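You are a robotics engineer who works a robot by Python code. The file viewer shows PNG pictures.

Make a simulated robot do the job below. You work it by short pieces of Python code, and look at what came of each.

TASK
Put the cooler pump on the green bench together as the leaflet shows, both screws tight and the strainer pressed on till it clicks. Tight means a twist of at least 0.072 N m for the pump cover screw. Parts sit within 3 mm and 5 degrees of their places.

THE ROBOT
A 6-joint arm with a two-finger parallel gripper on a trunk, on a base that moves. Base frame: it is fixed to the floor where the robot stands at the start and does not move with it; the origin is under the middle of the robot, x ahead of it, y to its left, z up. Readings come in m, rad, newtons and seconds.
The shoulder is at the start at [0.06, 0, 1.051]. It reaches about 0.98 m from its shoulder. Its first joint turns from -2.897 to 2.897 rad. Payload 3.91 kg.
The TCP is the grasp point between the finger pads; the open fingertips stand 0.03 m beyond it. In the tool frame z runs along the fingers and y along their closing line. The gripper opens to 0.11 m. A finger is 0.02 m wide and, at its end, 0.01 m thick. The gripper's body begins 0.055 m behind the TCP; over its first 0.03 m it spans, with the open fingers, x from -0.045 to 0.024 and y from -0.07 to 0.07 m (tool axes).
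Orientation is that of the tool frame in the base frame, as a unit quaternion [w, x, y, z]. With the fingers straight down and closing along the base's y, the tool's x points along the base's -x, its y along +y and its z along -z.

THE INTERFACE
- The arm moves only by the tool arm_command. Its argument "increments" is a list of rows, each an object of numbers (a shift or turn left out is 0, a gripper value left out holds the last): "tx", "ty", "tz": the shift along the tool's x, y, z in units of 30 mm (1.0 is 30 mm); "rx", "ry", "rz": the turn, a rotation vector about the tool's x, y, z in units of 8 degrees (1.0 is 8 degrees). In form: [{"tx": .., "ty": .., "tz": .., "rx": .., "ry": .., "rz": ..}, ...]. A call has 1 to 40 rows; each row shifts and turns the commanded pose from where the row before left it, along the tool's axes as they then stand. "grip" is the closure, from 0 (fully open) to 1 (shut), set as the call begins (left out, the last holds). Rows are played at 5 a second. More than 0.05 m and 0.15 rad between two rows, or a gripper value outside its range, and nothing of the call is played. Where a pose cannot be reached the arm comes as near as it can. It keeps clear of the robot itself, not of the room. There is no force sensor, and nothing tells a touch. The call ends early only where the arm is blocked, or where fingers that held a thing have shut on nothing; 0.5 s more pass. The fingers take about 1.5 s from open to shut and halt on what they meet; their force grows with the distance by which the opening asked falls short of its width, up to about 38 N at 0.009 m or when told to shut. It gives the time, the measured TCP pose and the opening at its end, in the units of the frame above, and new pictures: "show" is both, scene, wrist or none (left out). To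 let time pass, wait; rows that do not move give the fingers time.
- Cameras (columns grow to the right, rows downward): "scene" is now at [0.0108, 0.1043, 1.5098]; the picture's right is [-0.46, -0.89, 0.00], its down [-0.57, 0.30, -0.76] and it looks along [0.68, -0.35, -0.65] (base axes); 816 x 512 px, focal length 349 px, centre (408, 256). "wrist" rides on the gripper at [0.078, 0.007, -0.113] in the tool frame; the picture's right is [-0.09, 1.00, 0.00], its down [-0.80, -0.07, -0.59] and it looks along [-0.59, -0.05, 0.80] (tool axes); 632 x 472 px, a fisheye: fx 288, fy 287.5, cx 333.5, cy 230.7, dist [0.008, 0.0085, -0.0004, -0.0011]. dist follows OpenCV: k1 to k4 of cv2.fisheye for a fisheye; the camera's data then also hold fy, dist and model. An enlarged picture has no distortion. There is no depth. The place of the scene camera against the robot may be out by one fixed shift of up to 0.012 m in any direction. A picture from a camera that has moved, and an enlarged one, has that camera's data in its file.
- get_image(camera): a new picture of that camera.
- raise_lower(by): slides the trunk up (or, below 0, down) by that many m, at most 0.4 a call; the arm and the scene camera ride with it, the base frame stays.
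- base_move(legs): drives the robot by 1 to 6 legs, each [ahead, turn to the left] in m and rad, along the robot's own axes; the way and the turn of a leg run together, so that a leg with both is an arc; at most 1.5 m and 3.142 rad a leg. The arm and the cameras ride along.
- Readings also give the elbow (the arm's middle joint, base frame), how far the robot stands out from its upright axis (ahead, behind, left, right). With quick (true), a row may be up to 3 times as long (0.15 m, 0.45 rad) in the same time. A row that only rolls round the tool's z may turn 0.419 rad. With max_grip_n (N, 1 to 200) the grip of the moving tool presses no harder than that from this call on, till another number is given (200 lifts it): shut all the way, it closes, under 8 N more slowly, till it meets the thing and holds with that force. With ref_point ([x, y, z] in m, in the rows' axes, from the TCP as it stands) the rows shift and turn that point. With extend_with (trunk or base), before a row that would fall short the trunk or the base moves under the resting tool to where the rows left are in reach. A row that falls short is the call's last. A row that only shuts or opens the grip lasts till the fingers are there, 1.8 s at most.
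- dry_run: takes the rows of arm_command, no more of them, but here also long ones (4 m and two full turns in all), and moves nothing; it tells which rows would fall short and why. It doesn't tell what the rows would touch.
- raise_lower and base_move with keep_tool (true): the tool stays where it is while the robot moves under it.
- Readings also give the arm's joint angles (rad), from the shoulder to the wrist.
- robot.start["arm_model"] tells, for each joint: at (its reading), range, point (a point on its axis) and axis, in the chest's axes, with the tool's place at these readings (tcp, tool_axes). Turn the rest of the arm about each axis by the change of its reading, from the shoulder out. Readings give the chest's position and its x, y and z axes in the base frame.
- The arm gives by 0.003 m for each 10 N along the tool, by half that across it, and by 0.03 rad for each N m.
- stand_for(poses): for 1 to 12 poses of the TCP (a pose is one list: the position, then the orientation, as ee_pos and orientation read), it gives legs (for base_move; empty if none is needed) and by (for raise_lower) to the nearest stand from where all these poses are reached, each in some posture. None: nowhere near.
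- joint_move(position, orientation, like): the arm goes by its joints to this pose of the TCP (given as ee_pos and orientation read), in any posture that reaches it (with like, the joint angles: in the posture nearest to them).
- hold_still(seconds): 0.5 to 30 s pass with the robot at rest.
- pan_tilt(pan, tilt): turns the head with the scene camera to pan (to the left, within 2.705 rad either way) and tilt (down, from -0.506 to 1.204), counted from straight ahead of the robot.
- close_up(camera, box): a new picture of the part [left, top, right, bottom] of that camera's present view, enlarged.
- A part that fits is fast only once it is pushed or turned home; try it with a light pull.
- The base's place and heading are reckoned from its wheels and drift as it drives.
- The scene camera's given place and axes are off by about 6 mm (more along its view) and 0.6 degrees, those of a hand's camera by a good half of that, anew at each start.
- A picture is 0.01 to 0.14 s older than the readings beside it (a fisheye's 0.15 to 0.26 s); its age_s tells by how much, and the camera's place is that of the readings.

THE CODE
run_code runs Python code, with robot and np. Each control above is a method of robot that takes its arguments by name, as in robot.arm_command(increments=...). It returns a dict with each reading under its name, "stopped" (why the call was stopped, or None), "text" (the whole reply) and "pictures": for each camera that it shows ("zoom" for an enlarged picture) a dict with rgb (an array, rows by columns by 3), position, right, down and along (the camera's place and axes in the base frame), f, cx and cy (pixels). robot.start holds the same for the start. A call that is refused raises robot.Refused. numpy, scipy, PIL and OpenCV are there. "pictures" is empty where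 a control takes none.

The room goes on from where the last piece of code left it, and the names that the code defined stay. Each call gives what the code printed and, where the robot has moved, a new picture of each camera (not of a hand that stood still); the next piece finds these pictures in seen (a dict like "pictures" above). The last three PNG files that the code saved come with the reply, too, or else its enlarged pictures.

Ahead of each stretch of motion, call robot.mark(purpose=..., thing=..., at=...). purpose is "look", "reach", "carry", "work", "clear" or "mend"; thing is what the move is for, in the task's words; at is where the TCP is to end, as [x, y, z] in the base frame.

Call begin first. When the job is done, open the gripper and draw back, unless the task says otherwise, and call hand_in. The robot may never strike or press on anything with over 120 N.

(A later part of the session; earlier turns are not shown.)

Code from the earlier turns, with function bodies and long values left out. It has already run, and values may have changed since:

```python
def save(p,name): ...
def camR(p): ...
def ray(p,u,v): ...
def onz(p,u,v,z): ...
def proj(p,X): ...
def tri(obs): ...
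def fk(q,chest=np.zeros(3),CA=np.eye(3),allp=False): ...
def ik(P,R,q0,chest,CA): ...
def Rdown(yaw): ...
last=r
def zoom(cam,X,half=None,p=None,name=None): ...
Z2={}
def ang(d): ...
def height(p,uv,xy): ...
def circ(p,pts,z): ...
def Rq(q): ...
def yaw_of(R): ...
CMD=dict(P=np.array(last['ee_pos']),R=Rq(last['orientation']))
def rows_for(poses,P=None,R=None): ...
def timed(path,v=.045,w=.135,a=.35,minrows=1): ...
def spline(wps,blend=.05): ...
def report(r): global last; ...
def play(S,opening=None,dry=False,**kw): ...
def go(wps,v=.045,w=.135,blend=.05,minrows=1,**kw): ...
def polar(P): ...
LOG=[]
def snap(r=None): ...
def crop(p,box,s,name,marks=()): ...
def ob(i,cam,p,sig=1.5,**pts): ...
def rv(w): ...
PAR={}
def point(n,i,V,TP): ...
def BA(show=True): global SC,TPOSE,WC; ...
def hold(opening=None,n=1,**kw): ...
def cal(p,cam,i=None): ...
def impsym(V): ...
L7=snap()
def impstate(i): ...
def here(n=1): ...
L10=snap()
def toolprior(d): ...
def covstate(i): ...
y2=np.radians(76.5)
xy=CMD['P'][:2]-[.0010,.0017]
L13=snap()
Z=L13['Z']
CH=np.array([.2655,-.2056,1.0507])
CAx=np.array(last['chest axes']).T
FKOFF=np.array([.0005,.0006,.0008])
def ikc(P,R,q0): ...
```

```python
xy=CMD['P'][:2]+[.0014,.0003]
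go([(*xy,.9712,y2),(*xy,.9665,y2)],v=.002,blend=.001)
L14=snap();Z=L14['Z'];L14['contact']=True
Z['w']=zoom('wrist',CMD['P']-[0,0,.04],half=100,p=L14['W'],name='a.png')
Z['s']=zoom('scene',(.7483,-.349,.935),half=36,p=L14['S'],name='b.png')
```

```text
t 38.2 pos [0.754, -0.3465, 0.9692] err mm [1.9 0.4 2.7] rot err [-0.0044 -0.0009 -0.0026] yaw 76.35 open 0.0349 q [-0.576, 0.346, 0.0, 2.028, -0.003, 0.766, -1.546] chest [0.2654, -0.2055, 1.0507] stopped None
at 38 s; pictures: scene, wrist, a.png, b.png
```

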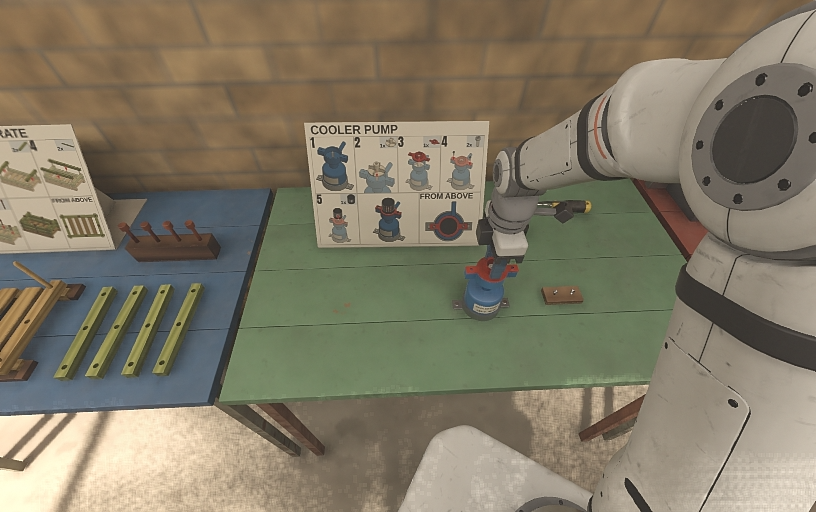

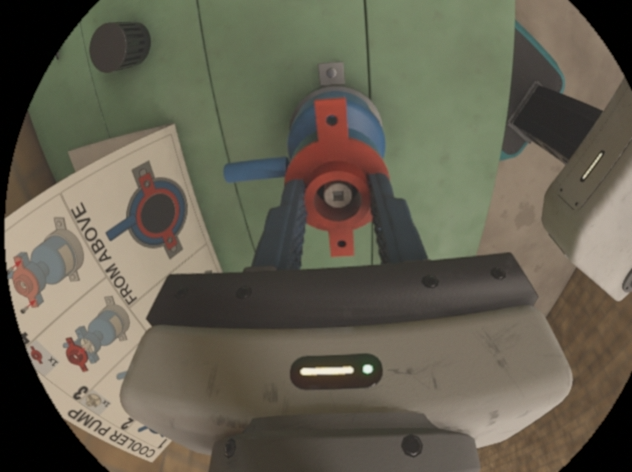

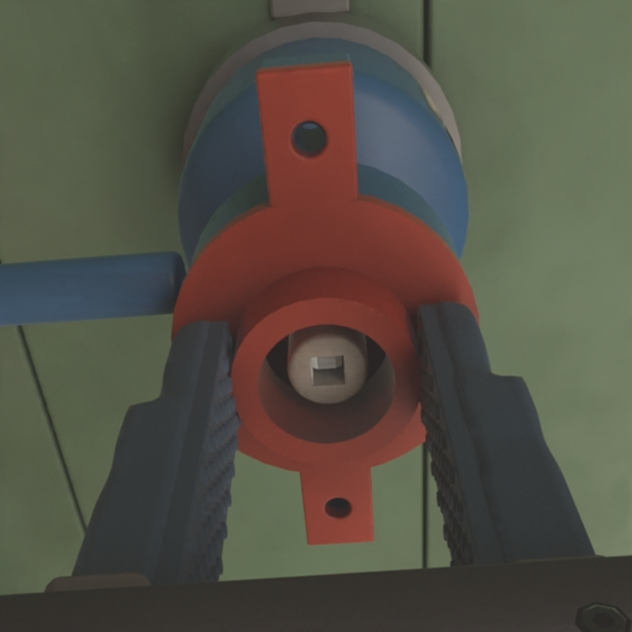

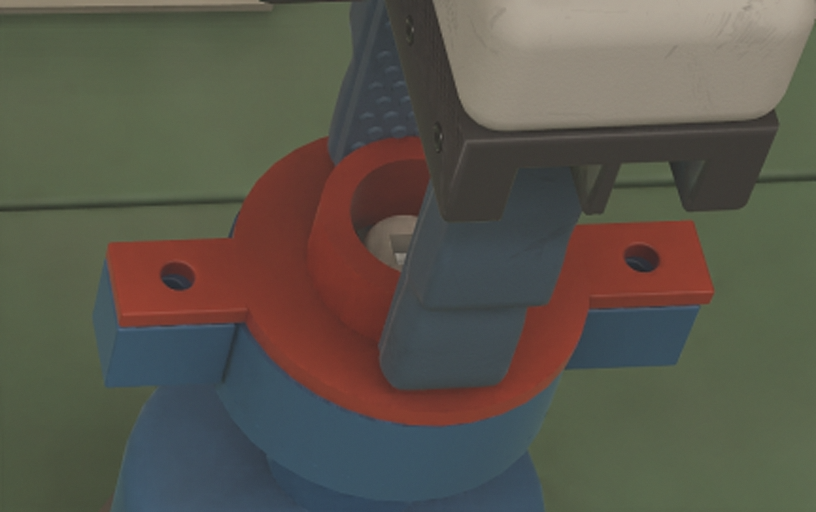

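```python
ob(11,'s',Z['s'],t_cF=(177.5,275.5),t_cN=(641.5,258.5),lugLB=(106,260),lugLlow=(106.5,387))
ob(11,'w',Z['w'],t_cN=(309.5,139),t_cF=(338.5,507.5),hubS=(327.5,370))
ob(10,'w',L13['Z']['w'],hubS=(322.5,364.5))
zz=zoom('scene',(.7483,-.349,.935),half=34,p=L10['S'])
ob(7,'s',zz,hubS=(423,255.5),hL=(167,299.5),hR=(656,280.5))
BA(show=['shaft','hubS']);covstate(11)
crop(Z['s'],(80,220,280,400),4,'a.png');crop(Z['w'],(240,50,380,210),5,'b.png')
```

```text
rms 0.51 big [(0, 's', 'f_mf', array([2.3, 1. ])), (4, 'w', 't_hub2', array([ 2.4, -0.1]))]
shaft [ 0.752  -0.3456  0.9392] [0.33 0.24 0.77]
hubS [ 0.7523 -0.3457  0.9422] [0.35 0.31 0.76]
true-cmd [0.414  0.1464 2.0761] L [ 0.5159 -1.3344  3.3764] R [ 0.4236 -1.3558  3.5184] mid [ 0.4697 -1.3451  3.4474] dyaw -0.058882820445063544
at 38 s; pictures: a.png, b.png
```

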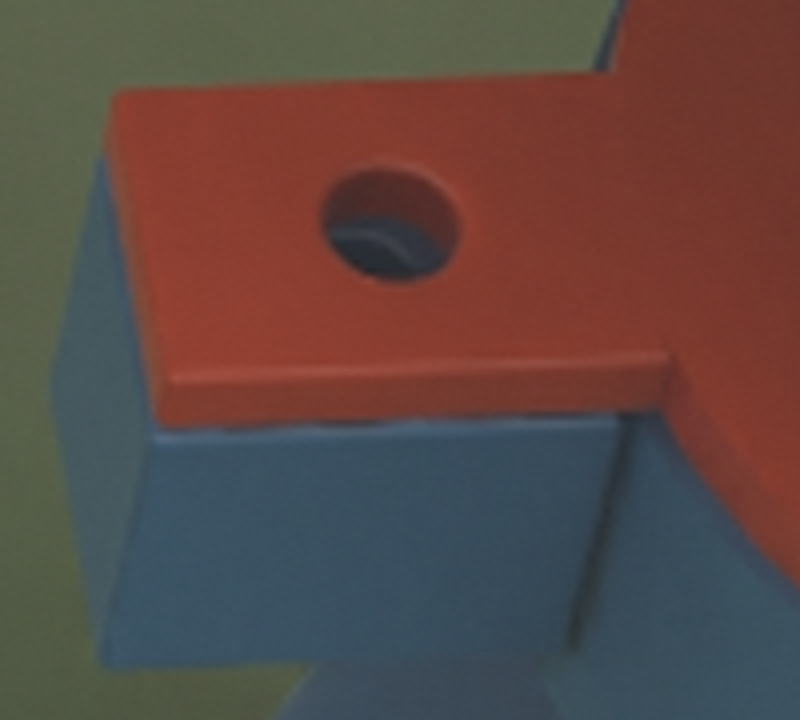

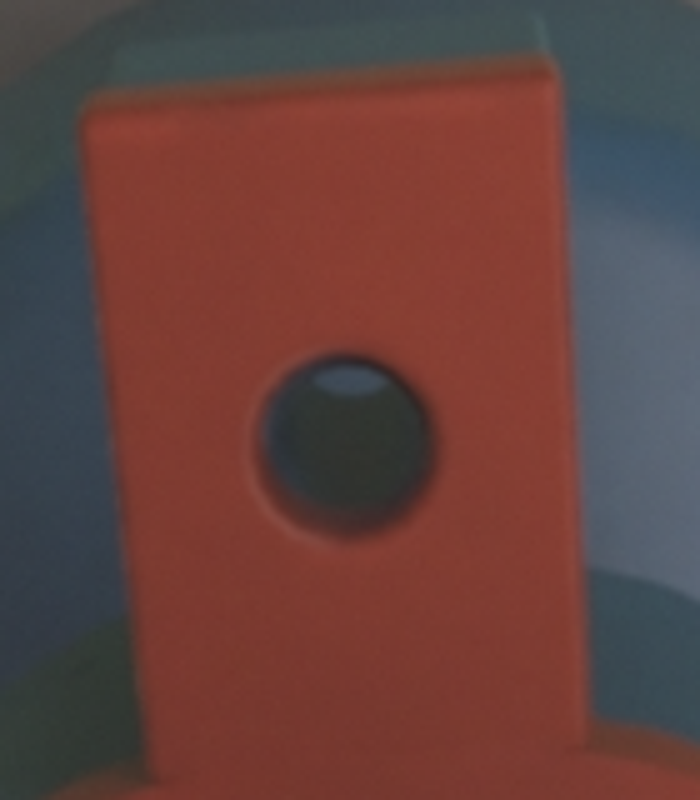

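```python
xy=CMD['P'][:2]+[-.0005,.0014]
go([(*xy,.9667,y2)],v=.002)
L15=snap();Z=L15['Z'];L15['contact']=True
Z['w']=zoom('wrist',CMD['P']-[0,0,.04],half=100,p=L15['W'],name='a.png')
Z['s']=zoom('scene',(.7483,-.349,.935),half=36,p=L15['S'],name='b.png')
Z['h']=zoom('wrist',PAR['hR'],half=30,p=L15['W'],name='c.png')
```

```text
t 39.1 pos [0.7516, -0.3466, 0.9687] err mm [ 0.  -1.1  2. ] rot err [-0.0044 -0.0009  0.0002] yaw 76.51 open 0.0349 q [-0.578, 0.344, 0.0, 2.03, -0.003, 0.766, -1.548] chest [0.2654, -0.2056, 1.0507] stopped None
at 39 s; pictures: scene, wrist, a.png, b.png, c.png
```

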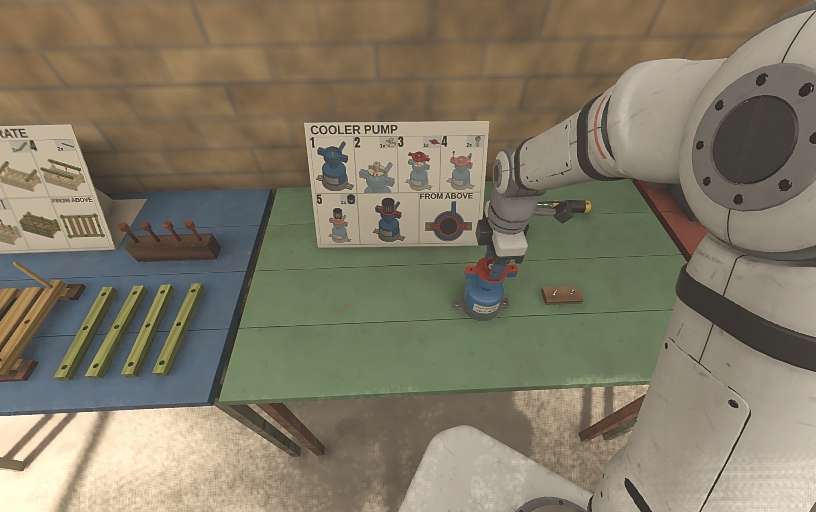

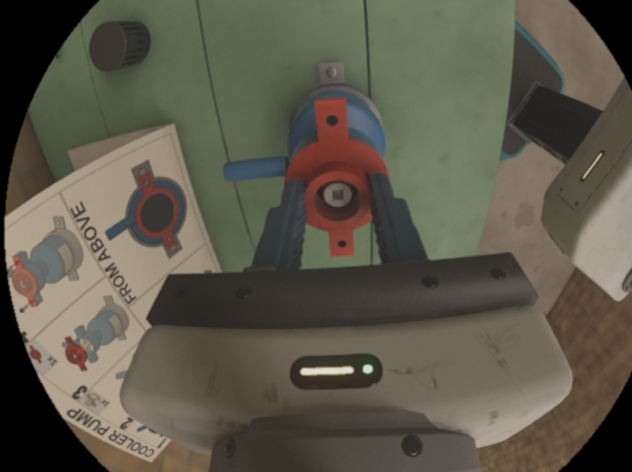

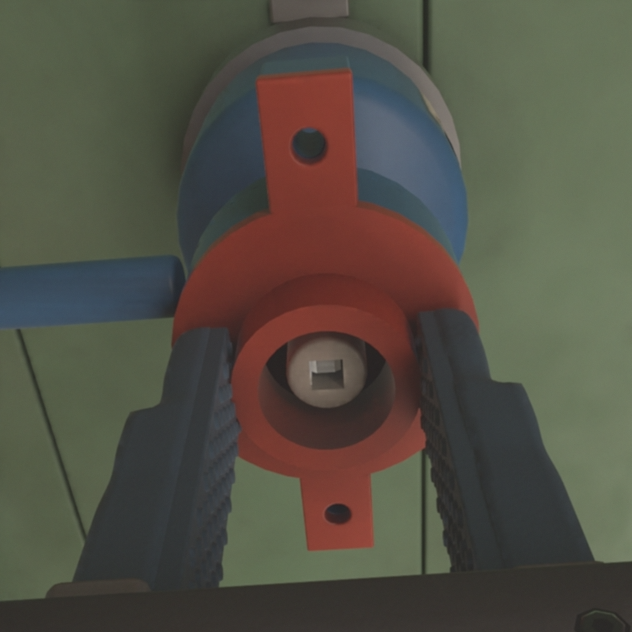

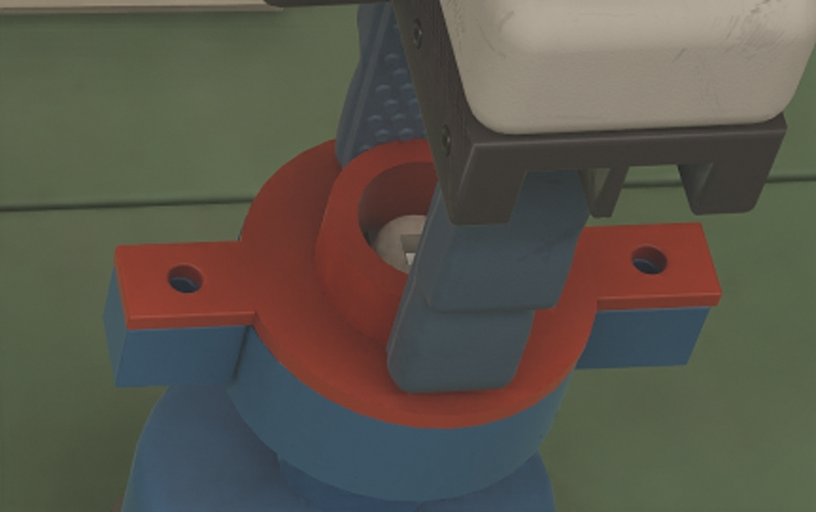

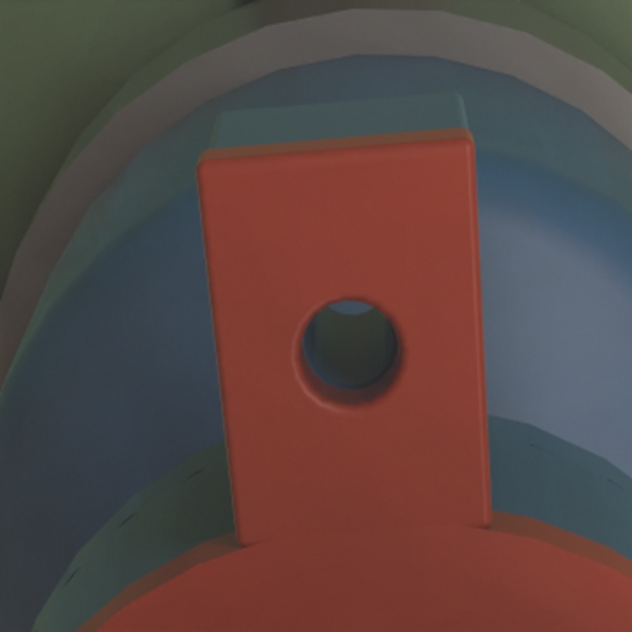

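```python
ob(12,'s',Z['s'],t_cF=(185.3,278.5),t_cN=(649,260.5),lugLlow=(116.5,387))
ob(12,'w',Z['w'],t_cN=(309,146),t_cF=(337.5,513.5),hubS=(326.5,374))
BA(show=['shaft','hubS']);covstate(12)
crop(Z['s'],(135,240,235,320),8,'a.png');crop(Z['s'],(600,220,700,300),8,'b.png');crop(Z['h'],(280,280,420,420),5,'c.png')
```

```text
rms 0.51 big [(0, 's', 'f_mf', array([2.3, 1. ])), (4, 'w', 't_hub2', array([ 2.4, -0.1]))]
shaft [ 0.752  -0.3456  0.9392] [0.33 0.23 0.77]
hubS [ 0.7522 -0.3456  0.9424] [0.31 0.29 0.72]
true-cmd [ 0.5576 -0.4383  1.997 ] L [ 0.0975 -0.4502  3.5277] R [ 0.1523 -0.5069  3.5587] mid [ 0.1249 -0.4785  3.5432] dyaw 0.046813279564631216
at 39 s; pictures: a.png, b.png, c.png
```

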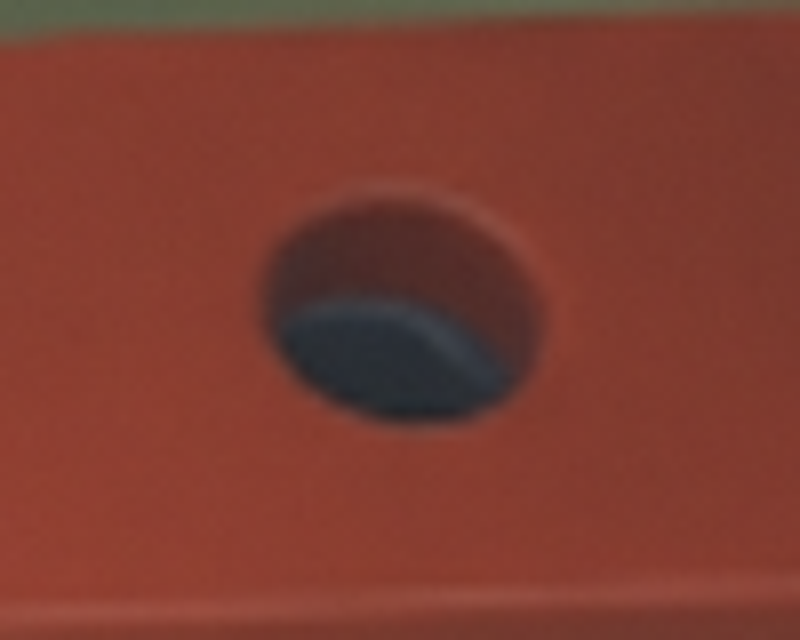

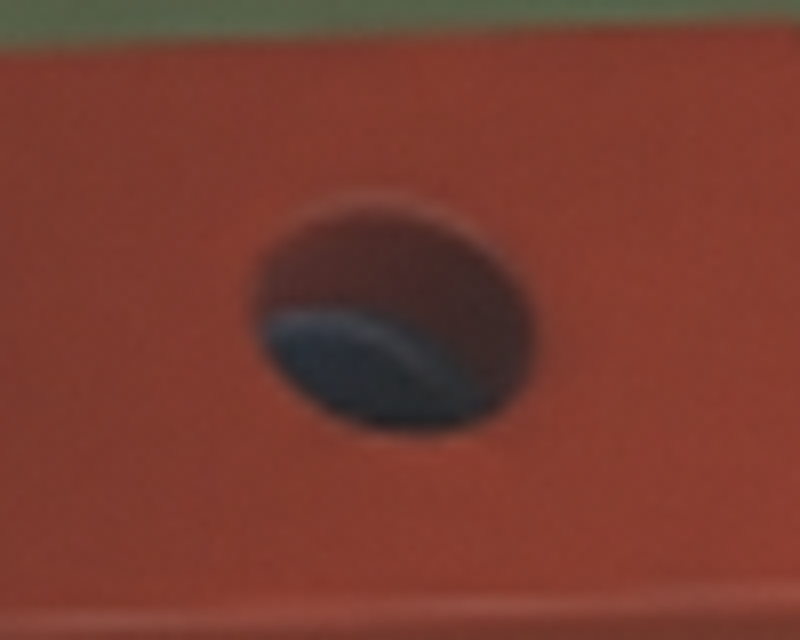

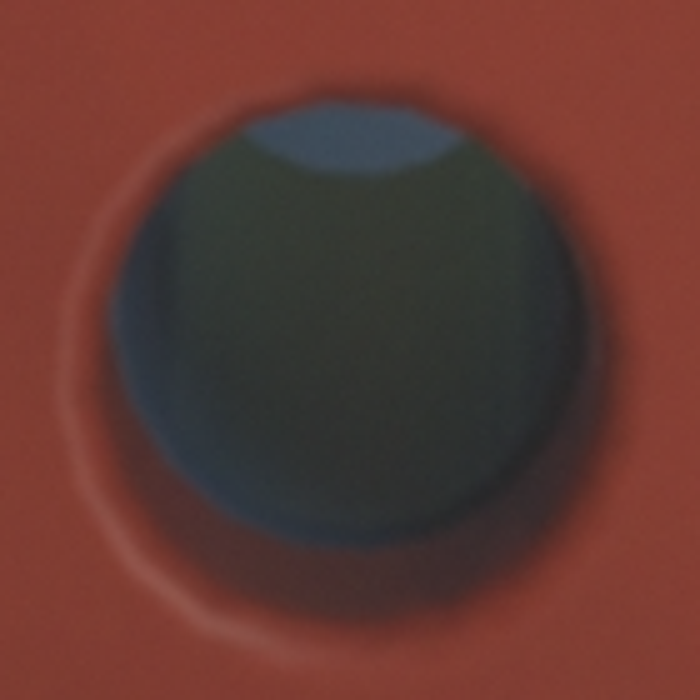

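```python
xy=CMD['P'][:2]+[0,.0006]
robot.mark(purpose='work',thing='pump cover',at=[*xy,.9685])
play(np.array([(*xy,.9668,y2),(*xy,.9655,y2)]))
L16=snap();Z=L16['Z'];L16['contact']=True
Z['w']=zoom('wrist',CMD['P']-[0,0,.04],half=100,p=L16['W'],name='a.png')
Z['s']=robot.close_up(camera='scene',box=[456,242,528,287])['pictures']['zoom'];save(Z['s'],'b.png')
Z['h']=zoom('wrist',PAR['hR'],half=30,p=L16['W'],name='c.png')
```

```text
t 39.7 pos [0.7528, -0.3456, 0.9695] err mm [ 1.2 -0.7  4. ] rot err [-0.0044 -0.0009  0.0002] yaw 76.51 open 0.0349 q [-0.579, 0.344, 0.0, 2.032, -0.003, 0.766, -1.546] chest [0.2652, -0.2056, 1.0507] stopped None
at 40 s; pictures: scene, wrist, a.png, b.png, c.png
```

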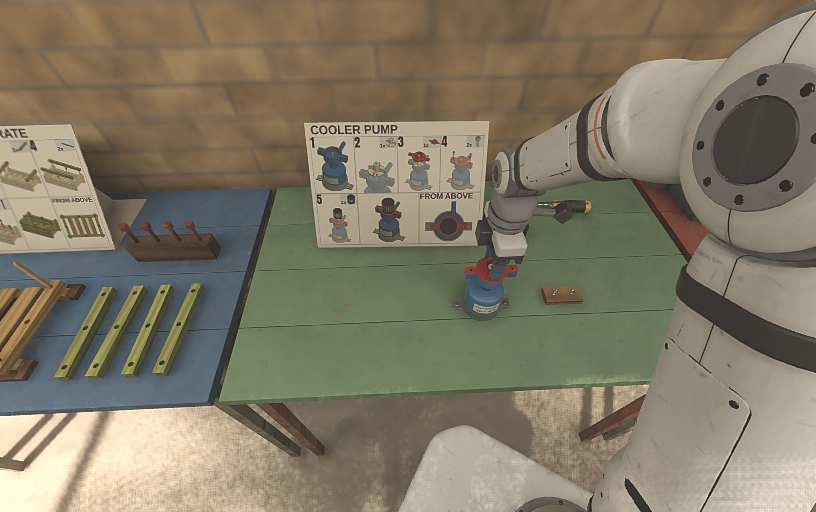

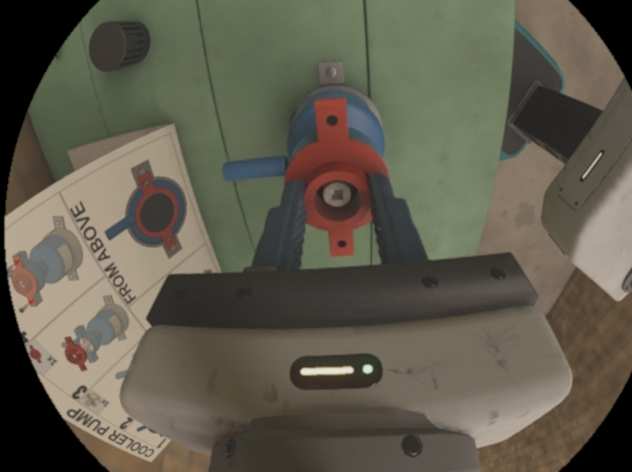

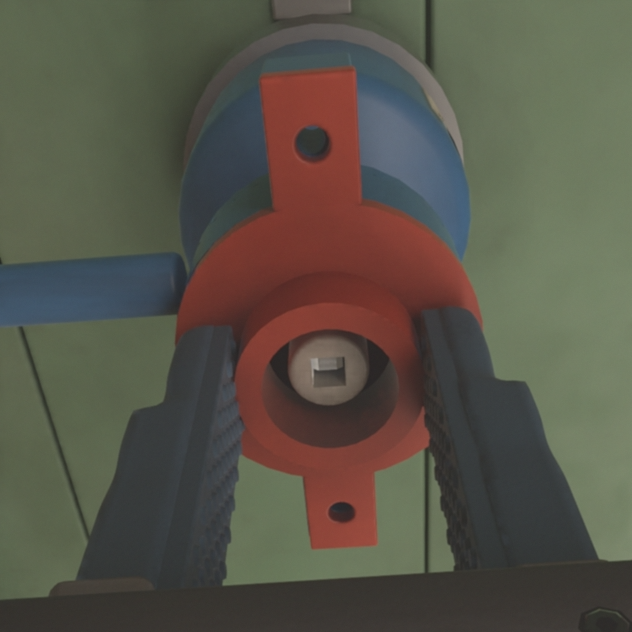

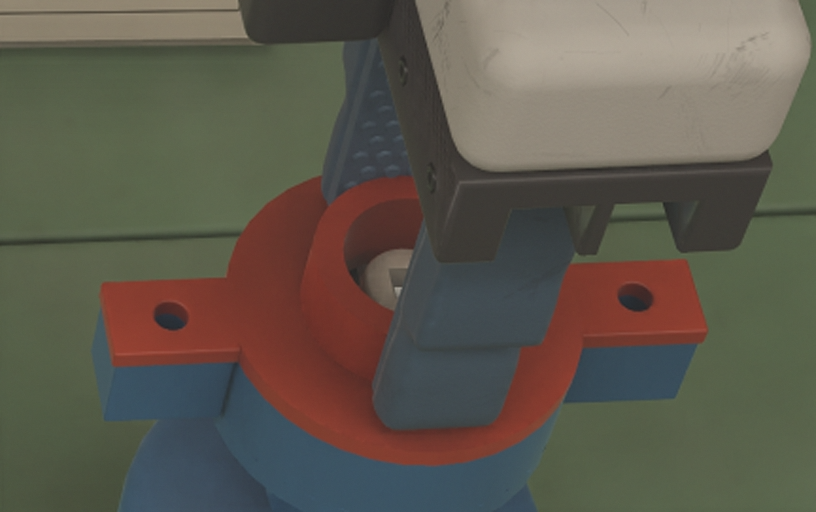

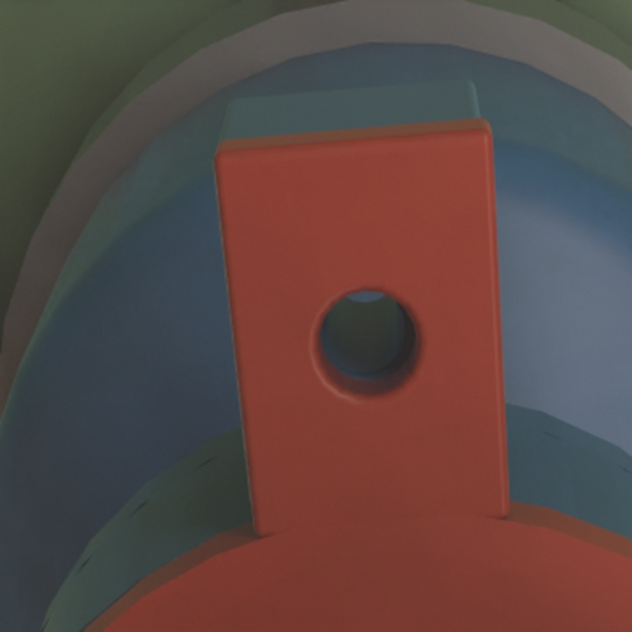

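```python
robot.mark(purpose='clear',thing='pump cover',at=[*xy,1.0])
play(np.array([(*xy,.9678,y2)]))
play(np.vstack([here(3),timed(spline([(*xy,.995,y2)]),v=.02)]),opening=.048)
s=PAR['sL'].copy();ys=np.radians(120)
robot.mark(purpose='reach',thing='first screw',at=[s[0],s[1],.85])
go([(.750,-.355,1.02,y2+.05),(.727,-.48,.99,ys-.1),(s[0],s[1],.92,ys),(s[0],s[1],.868,ys)],opening=.026,blend=.05,v=.04)
L17=snap();Z=L17['Z']
Z['w']=zoom('wrist',s+[0,0,.005],half=75,p=L17['W'],name='a.png')
Z['s']=zoom('scene',(.7164,-.516,.825),half=34,p=L17['S'],name='b.png')
Z['p']=robot.close_up(camera='scene',box=[456,246,528,291])['pictures']['zoom'];save(Z['p'],'c.png')
```

```text
t 40.2 pos [0.753, -0.3455, 0.9695] err mm [ 1.4 -0.6  1.7] rot err [-0.0044 -0.0009  0.0002] yaw 76.51 open 0.0349 q [-0.579, 0.342, 0.0, 2.032, -0.002, 0.764, -1.546] chest [0.2656, -0.2056, 1.0505] stopped None
t 42.0 pos [0.751, -0.3453, 0.996] err mm [-0.6 -0.4  1. ] rot err [-0.0031 -0.0025  0.0002] yaw 76.51 open 0.048 q [-0.579, 0.298, 0.0, 2.007, -0.002, 0.833, -1.546] chest [0.2655, -0.2056, 1.0506] stopped None
t 44.6 pos [0.7204, -0.5133, 0.8686] err mm [-0.7 -0.6  0.6] rot err [ 0.0035 -0.002  -0.0018] yaw 119.9 open 0.0252 q [-0.22, 0.595, 0.0, 1.96, 0.007, 0.586, -2.67] chest [0.2654, -0.2056, 1.0507] stopped None
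at 45 s; pictures: scene, wrist, a.png, b.png, c.png
```

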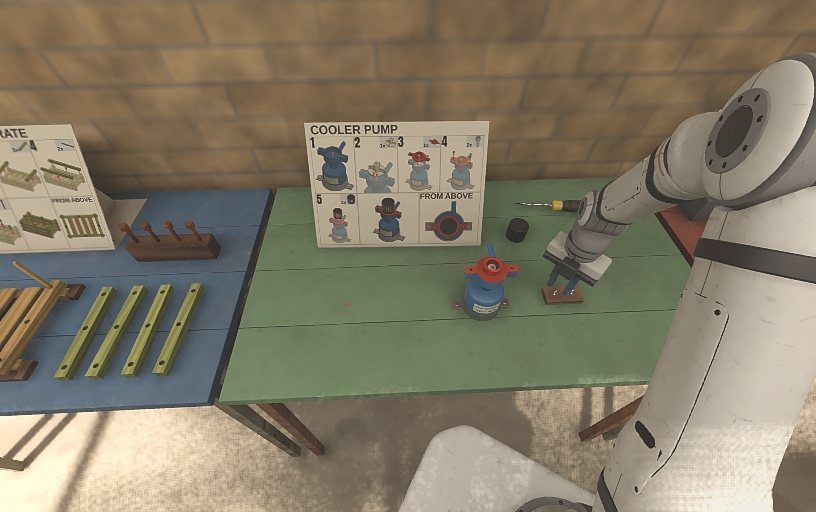

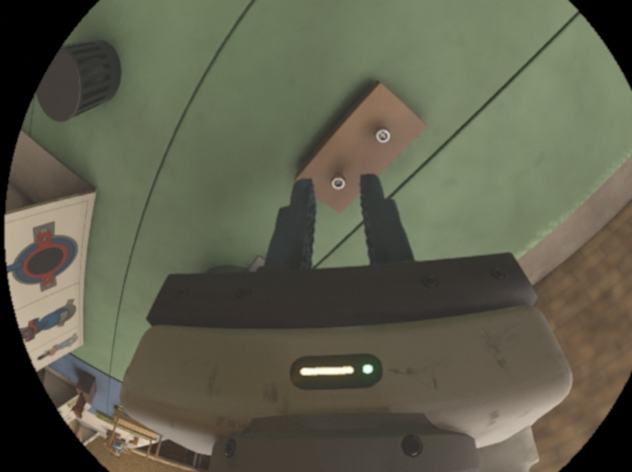

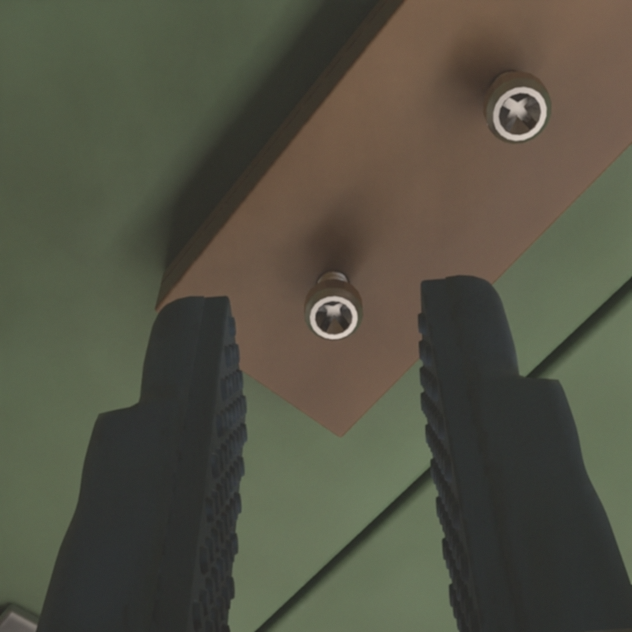

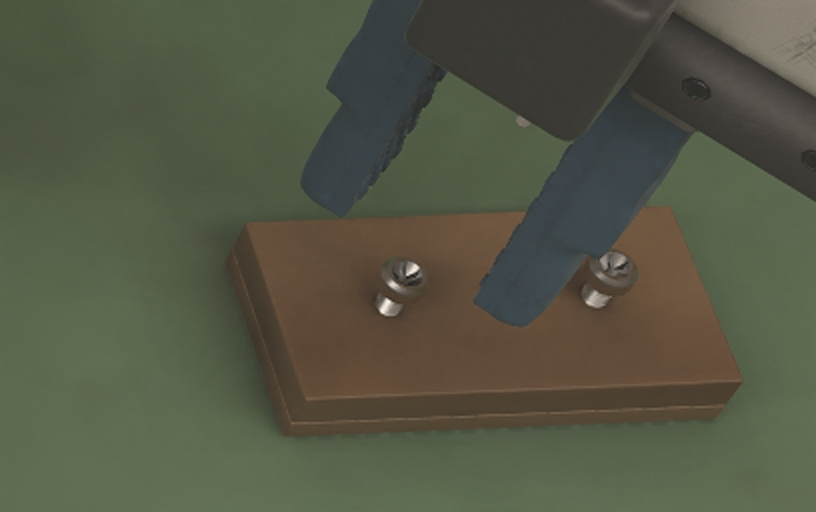

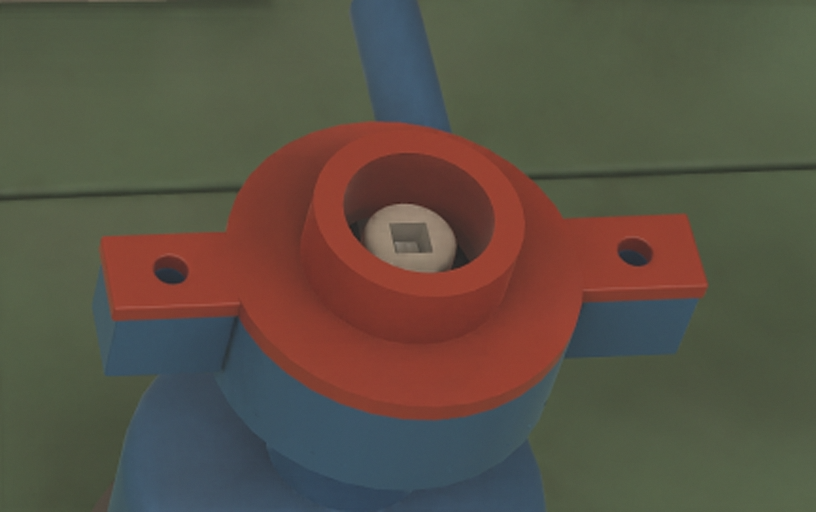

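```python
i=len(LOG)-1;print(i)
ob(i,'w',Z['w'],sL=(333.3,318),sR=(519.5,114),bFL=(340.5,436))
ob(i,'w',Z['w'],sig=3,f_mn=(228,296),f_pn=(421,281))
ob(i,'s',Z['s'],sL=(406.5,273),sR=(614.5,265),bBL=(248,224),bBR=(670,208),bFR=(742,380),bFL=(306,399))
ob(i,'s',Z['s'],sig=2.5,f_mf=(343,217),f_pf=(474,301))
BA(show=['sL','sR','bFL','fing','wp','wr','hL','hR']);P,R=TPOSE[i]
print('true-cmd',(P-CMD['P'])*1e3,'screw in tool',R.T@(PAR['sL']-P),'tip-screw',P+R@[0,0,.03]-PAR['sL'])
p=cal(Z['p'],'s')
for dz in (.003,.0035): print([(onz(p,*uv,PAR['hL'][2]+dz)-PAR[n])*1e3 for n,uv in (('hL',(170.5,269.5)),('hR',(635,251.5)))])
crop(Z['s'],(360,245,450,330),8,'a.png');crop(L10['Z']['block'],(280,360,380,440),8,'b.png')
```

```text
14
rms 0.51 big [(1, 'w', 'f_pf', array([0. , 2.2])), (4, 'w', 't_hub2', array([ 2.4, -0.1]))]
wp [ 0.0005 -0.0026 -0.0012] [0.38 0.21 0.61]
wr [ 0.0004 -0.0025 -0.0005] [1.23 2.06 1.42]
fing [0.0094 0.0009 0.03  ] [0.17 0.11 0.49]
hL [ 0.7618 -0.3058  0.9329] [0.3  0.22 0.66]
hR [ 0.7418 -0.3852  0.9329] [0.29 0.23 0.66]
sL [ 0.7205 -0.5123  0.8253] [0.37 0.34 0.66]
sR [ 0.7108 -0.5511  0.8253] [0.39 0.36 0.66]
bFL [ 0.7066 -0.4866  0.8137] [0.37 0.33 0.67]
true-cmd [ 0.6147 -1.0154  0.1372] screw in tool [-0.0018  0.0005  0.0428] tip-screw [ 0.0013 -0.0013  0.0128]
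[array([0.1823, 0.1469, 3.    ]), array([ 0.1484, -0.081 ,  2.9778])]
[array([-0.1369,  0.3581,  3.5   ]), array([-0.1529,  0.2013,  3.4778])]
at 45 s; pictures: a.png, b.png
```

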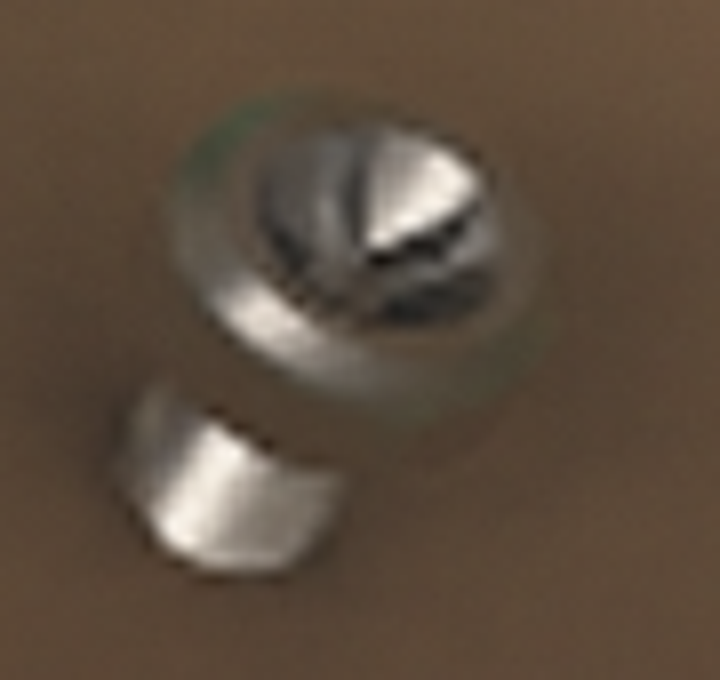

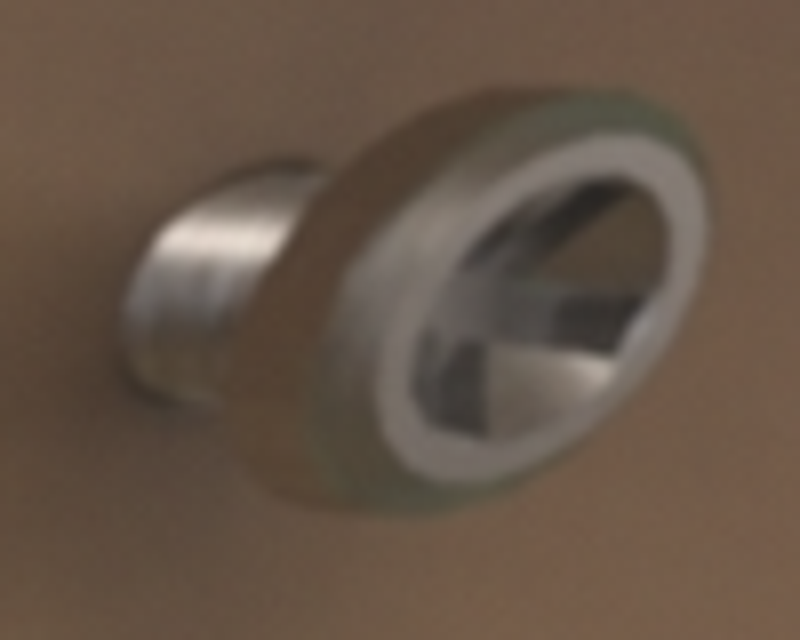

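```python
p=cal(L10['Z']['block'],'w',7)
for dz in (.004,.0045,.005):
    c=circ(p,[(280+u/8,360+v/8) for u,v in [(229,400),(260,280),(330,180),(420,110),(250,480)]],PAR['sL'][2]-dz);print(dz,(c[0]-PAR['sL'])*1e3,c[1:])
xy=CMD['P'][:2]+[-.0011,.0012]
go([(*xy,.861,ys),(*xy,.8498,ys)],v=.007,blend=.003)
hold(0.,max_grip_n=20)
L18=snap();Z=L18['Z']
Z['w']=zoom('wrist',PAR['sL'],half=60,p=L18['W'],name='a.png')
Z['s']=zoom('scene',(.7164,-.516,.825),half=34,p=L18['S'],name='b.png')
```

```text
0.004 [ 0.0682  0.1195 -4.    ] (np.float64(0.00476), np.float64(2e-05))
0.0045 [ 0.1292  0.493  -4.5   ] (np.float64(0.00477), np.float64(2e-05))
0.005 [ 0.1902  0.8666 -5.    ] (np.float64(0.00479), np.float64(2e-05))
t 46.0 pos [0.7199, -0.5106, 0.8503] err mm [-0.1  0.9  0.5] rot err [ 0.0035 -0.002  -0.0018] yaw 119.9 open 0.0252 q [-0.223, 0.627, 0.0, 1.972, 0.007, 0.541, -2.669] chest [0.2654, -0.2057, 1.0507] stopped None
t 47.4 pos [0.7202, -0.5109, 0.8505] err mm [0.2 0.6 0.7] rot err [ 0.0035 -0.002  -0.0018] yaw 119.9 open 0.0079 q [-0.222, 0.628, 0.0, 1.97, 0.009, 0.543, -2.669] chest [0.2656, -0.2057, 1.0506] stopped None
at 47 s; pictures: scene, wrist, a.png, b.png
```

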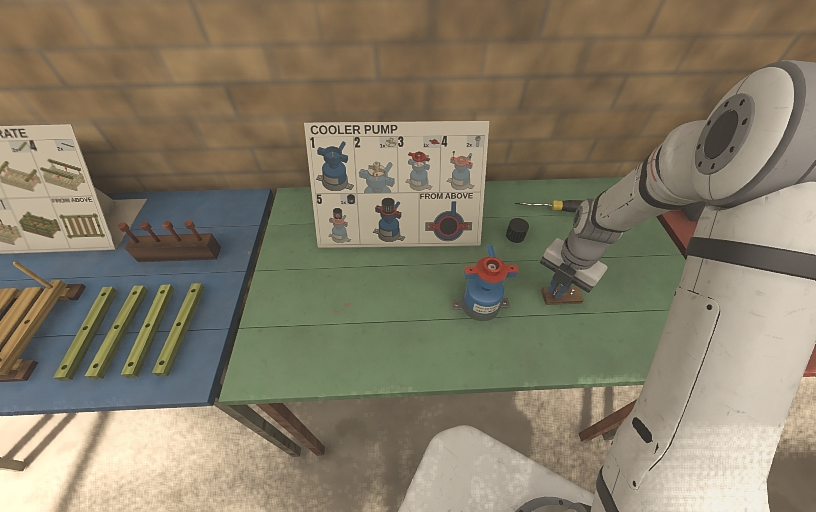

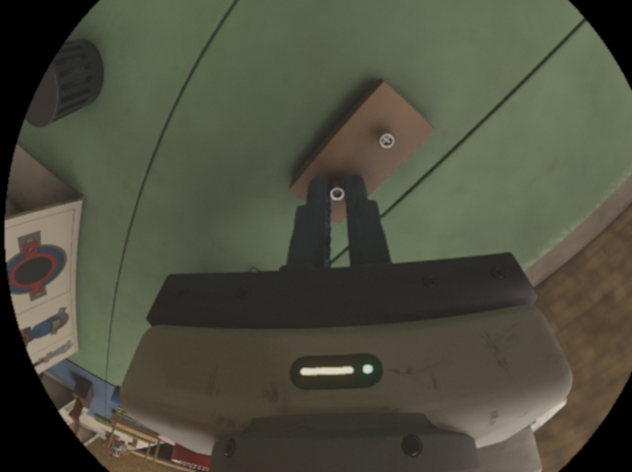

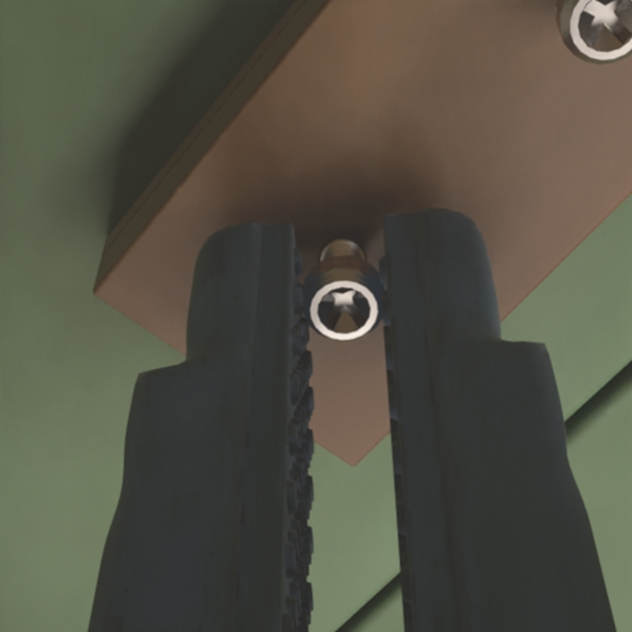

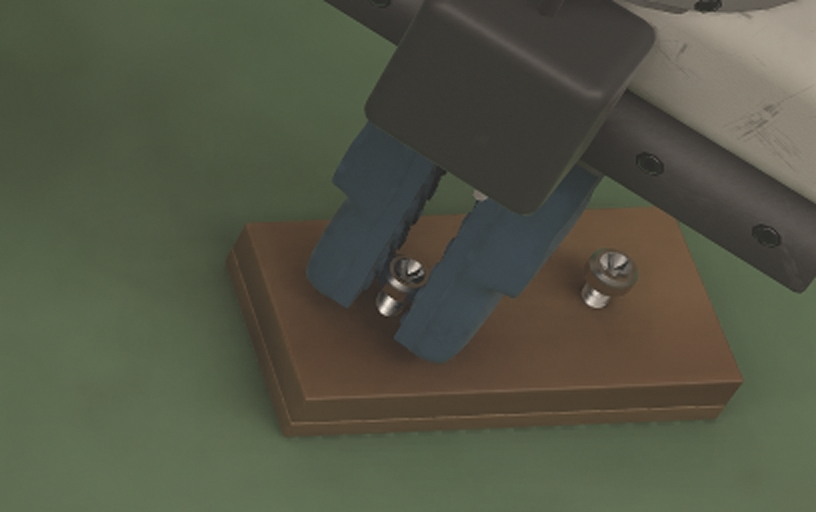

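```python
h=PAR['hL'].copy();yL=np.radians(150)
robot.mark(purpose='carry',thing='first screw',at=[h[0],h[1],.975])
A=np.array([(*xy,z,ys) for z in (.853,.859,.868)])
sv=dict(CMD);CMD['P']=A[-1,:3].copy()
B=timed(spline([(*xy,.96,ys+.05),(.735,-.41,1.045,np.radians(140)),(h[0],h[1],1.045,yL),(h[0],h[1],.992,yL)],.05),v=.04);CMD.update(sv)
play(np.vstack([A,B]))
L19=snap();Z=L19['Z']
Z['w']=zoom('wrist',h+[0,0,.012],half=55,p=L19['W'],name='a.png')
Z['s']=robot.close_up(camera='scene',box=[448,241,516,284])['pictures']['zoom'];save(Z['s'],'b.png')
Z['w2']=zoom('wrist',PAR['shaft'],half=80,p=L19['W'],name='c.png')
```

```text
t 50.7 pos [0.76, -0.3054, 0.993] err mm [-1.8  0.4  1. ] rot err [ 0.0005  0.0019 -0.0003] yaw 149.98 open 0.0078 q [-0.667, 0.311, 0.0, 1.998, 0.0, 0.834, -2.742] chest [0.2653, -0.2056, 1.0507] stopped None
at 51 s; pictures: scene, wrist, a.png, b.png, c.png
```

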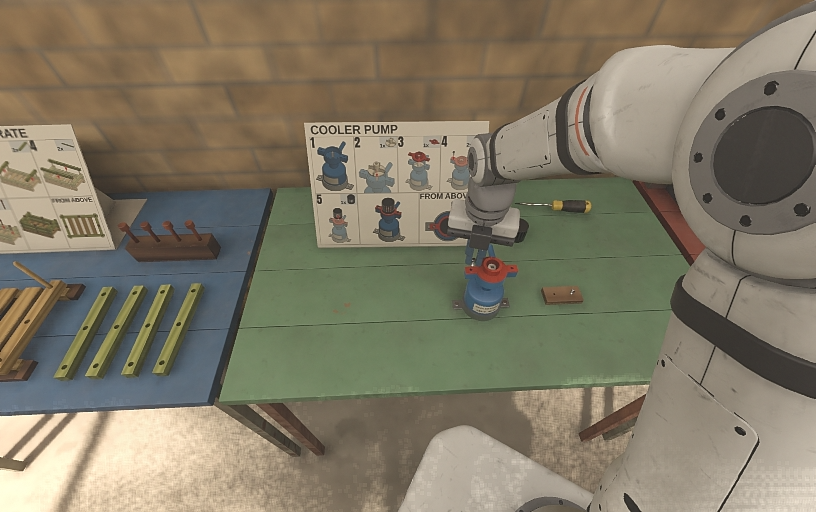

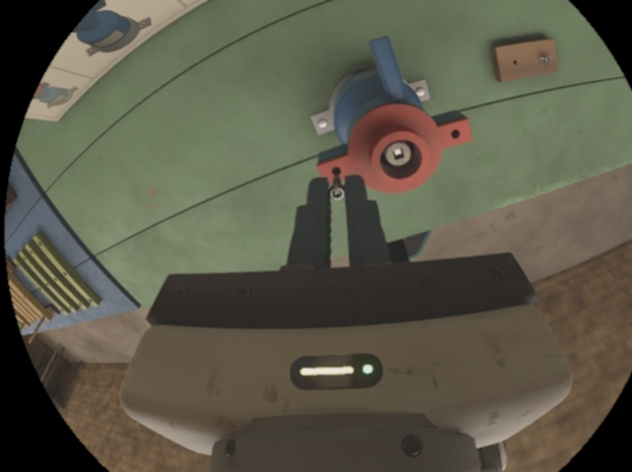

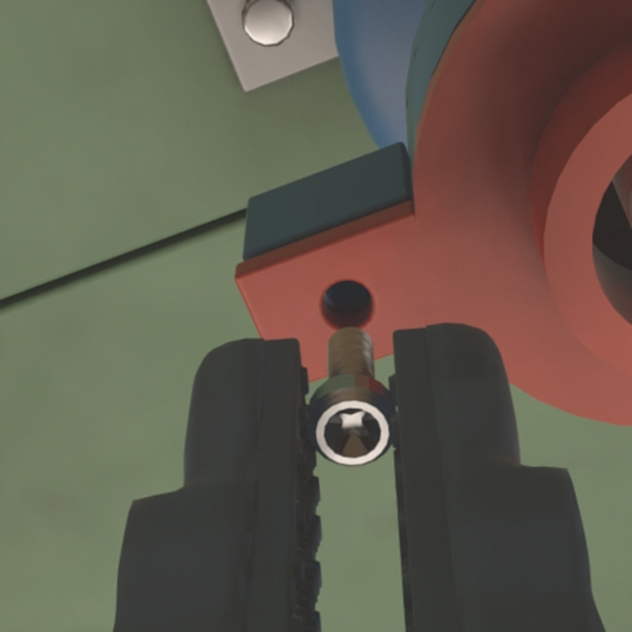

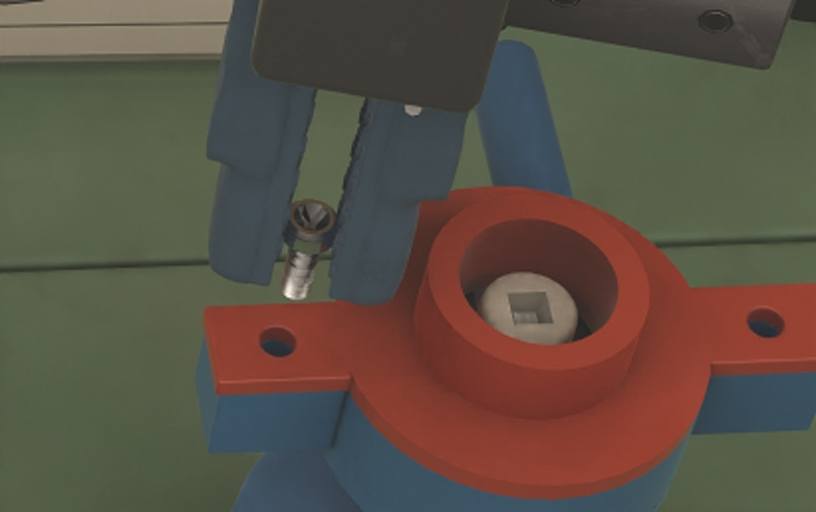

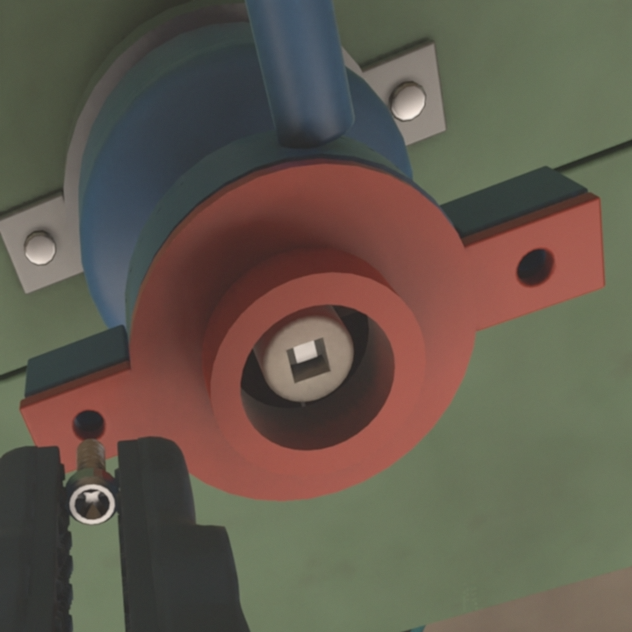

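```python
i=len(LOG)-1;print(i)
ob(i,'w',Z['w'],kL=(347.5,305),t_head1=(352.5,433))
ob(i,'w',Z['w'],sig=2.5,t_tip1=(350.3,345),f_mn=(299,338),f_pn=(394,331))
ob(i,'w',Z['w2'],kR=(535.5,267),hubS=(308.5,360),boltR=(409,102.5))
ob(i,'s',Z['s'],kL=(278,341),kR=(765.5,322.5),hubS=(530.5,308),t_head1=(313,215),t_tip1=(296,290))
ob(14,'s',L17['Z']['p'],kL=(170.5,269.5),kR=(635,251.5))
BA(show=['kL','kR','hL','hR','t_head1','t_tip1','wp','wr'])
def scstate(i,k,hole):
    P,R=TPOSE[i];a=P+R@PAR['t_head%s'%k];b=P+R@PAR['t_tip%s'%k]
    print('true-cmd',(P-CMD['P'])*1e3,'tip-hole',(b-PAR[hole])*1e3,'head-hole',(a-PAR[hole])*1e3,'len',np.linalg.norm(a-b))
scstate(i,1,'kL')
```

```text
16
rms 0.5 big [(1, 'w', 'f_pf', array([-0. ,  2.3])), (4, 'w', 't_hub2', array([ 2.4, -0.1]))]
wp [ 0.0005 -0.0026 -0.0012] [0.36 0.19 0.6 ]
wr [ 0.0005 -0.0021 -0.0007] [1.08 1.81 1.41]
hL [ 0.7617 -0.3059  0.9329] [0.28 0.21 0.65]
hR [ 0.7418 -0.3853  0.933 ] [0.27 0.22 0.65]
kL [ 0.7614 -0.3056  0.9367] [0.29 0.26 0.69]
t_head1 [0.002  0.0001 0.0233] [0.31 0.16 0.74]
t_tip1 [0.0018 0.0002 0.043 ] [0.33 0.23 0.78]
kR [ 0.7415 -0.385   0.9366] [0.3  0.31 0.72]
true-cmd [-1.1558  0.1095  0.6906] tip-hole [ 0.7167 -1.2111 12.9627] head-hole [ 0.9299 -1.1671 32.7466] len 0.01978511473187158
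at 51 s; pictures: none, as the robot has not moved
```

```python
xy=CMD['P'][:2]+[-.0006,.0011]
go([(*xy,.986,yL),(*xy,.9808,yL)],v=.005,blend=.002)
def look(hole,box=[448,241,516,284],half=55):
    L=snap();Z=L['Z']
    Z['w']=robot.close_up(camera='wrist',box=[282,145,392,227])['pictures']['zoom'];save(Z['w'],'a.png')
    Z['s']=robot.close_up(camera='scene',box=box)['pictures']['zoom'];save(Z['s'],'b.png')
    print('stop',len(LOG)-1);return L,Z,len(LOG)-1
L20,Z,i=look('kL')
```

```text
t 52.2 pos [0.7606, -0.3055, 0.9808] err mm [-0.6 -0.8  0. ] rot err [ 0.0019 -0.0005 -0.0003] yaw 149.98 open 0.0078 q [-0.668, 0.33, 0.0, 2.011, 0.0, 0.801, -2.74] chest [0.2655, -0.2056, 1.0506] stopped None
stop 17
at 52 s; pictures: scene, wrist, a.png, b.png
```

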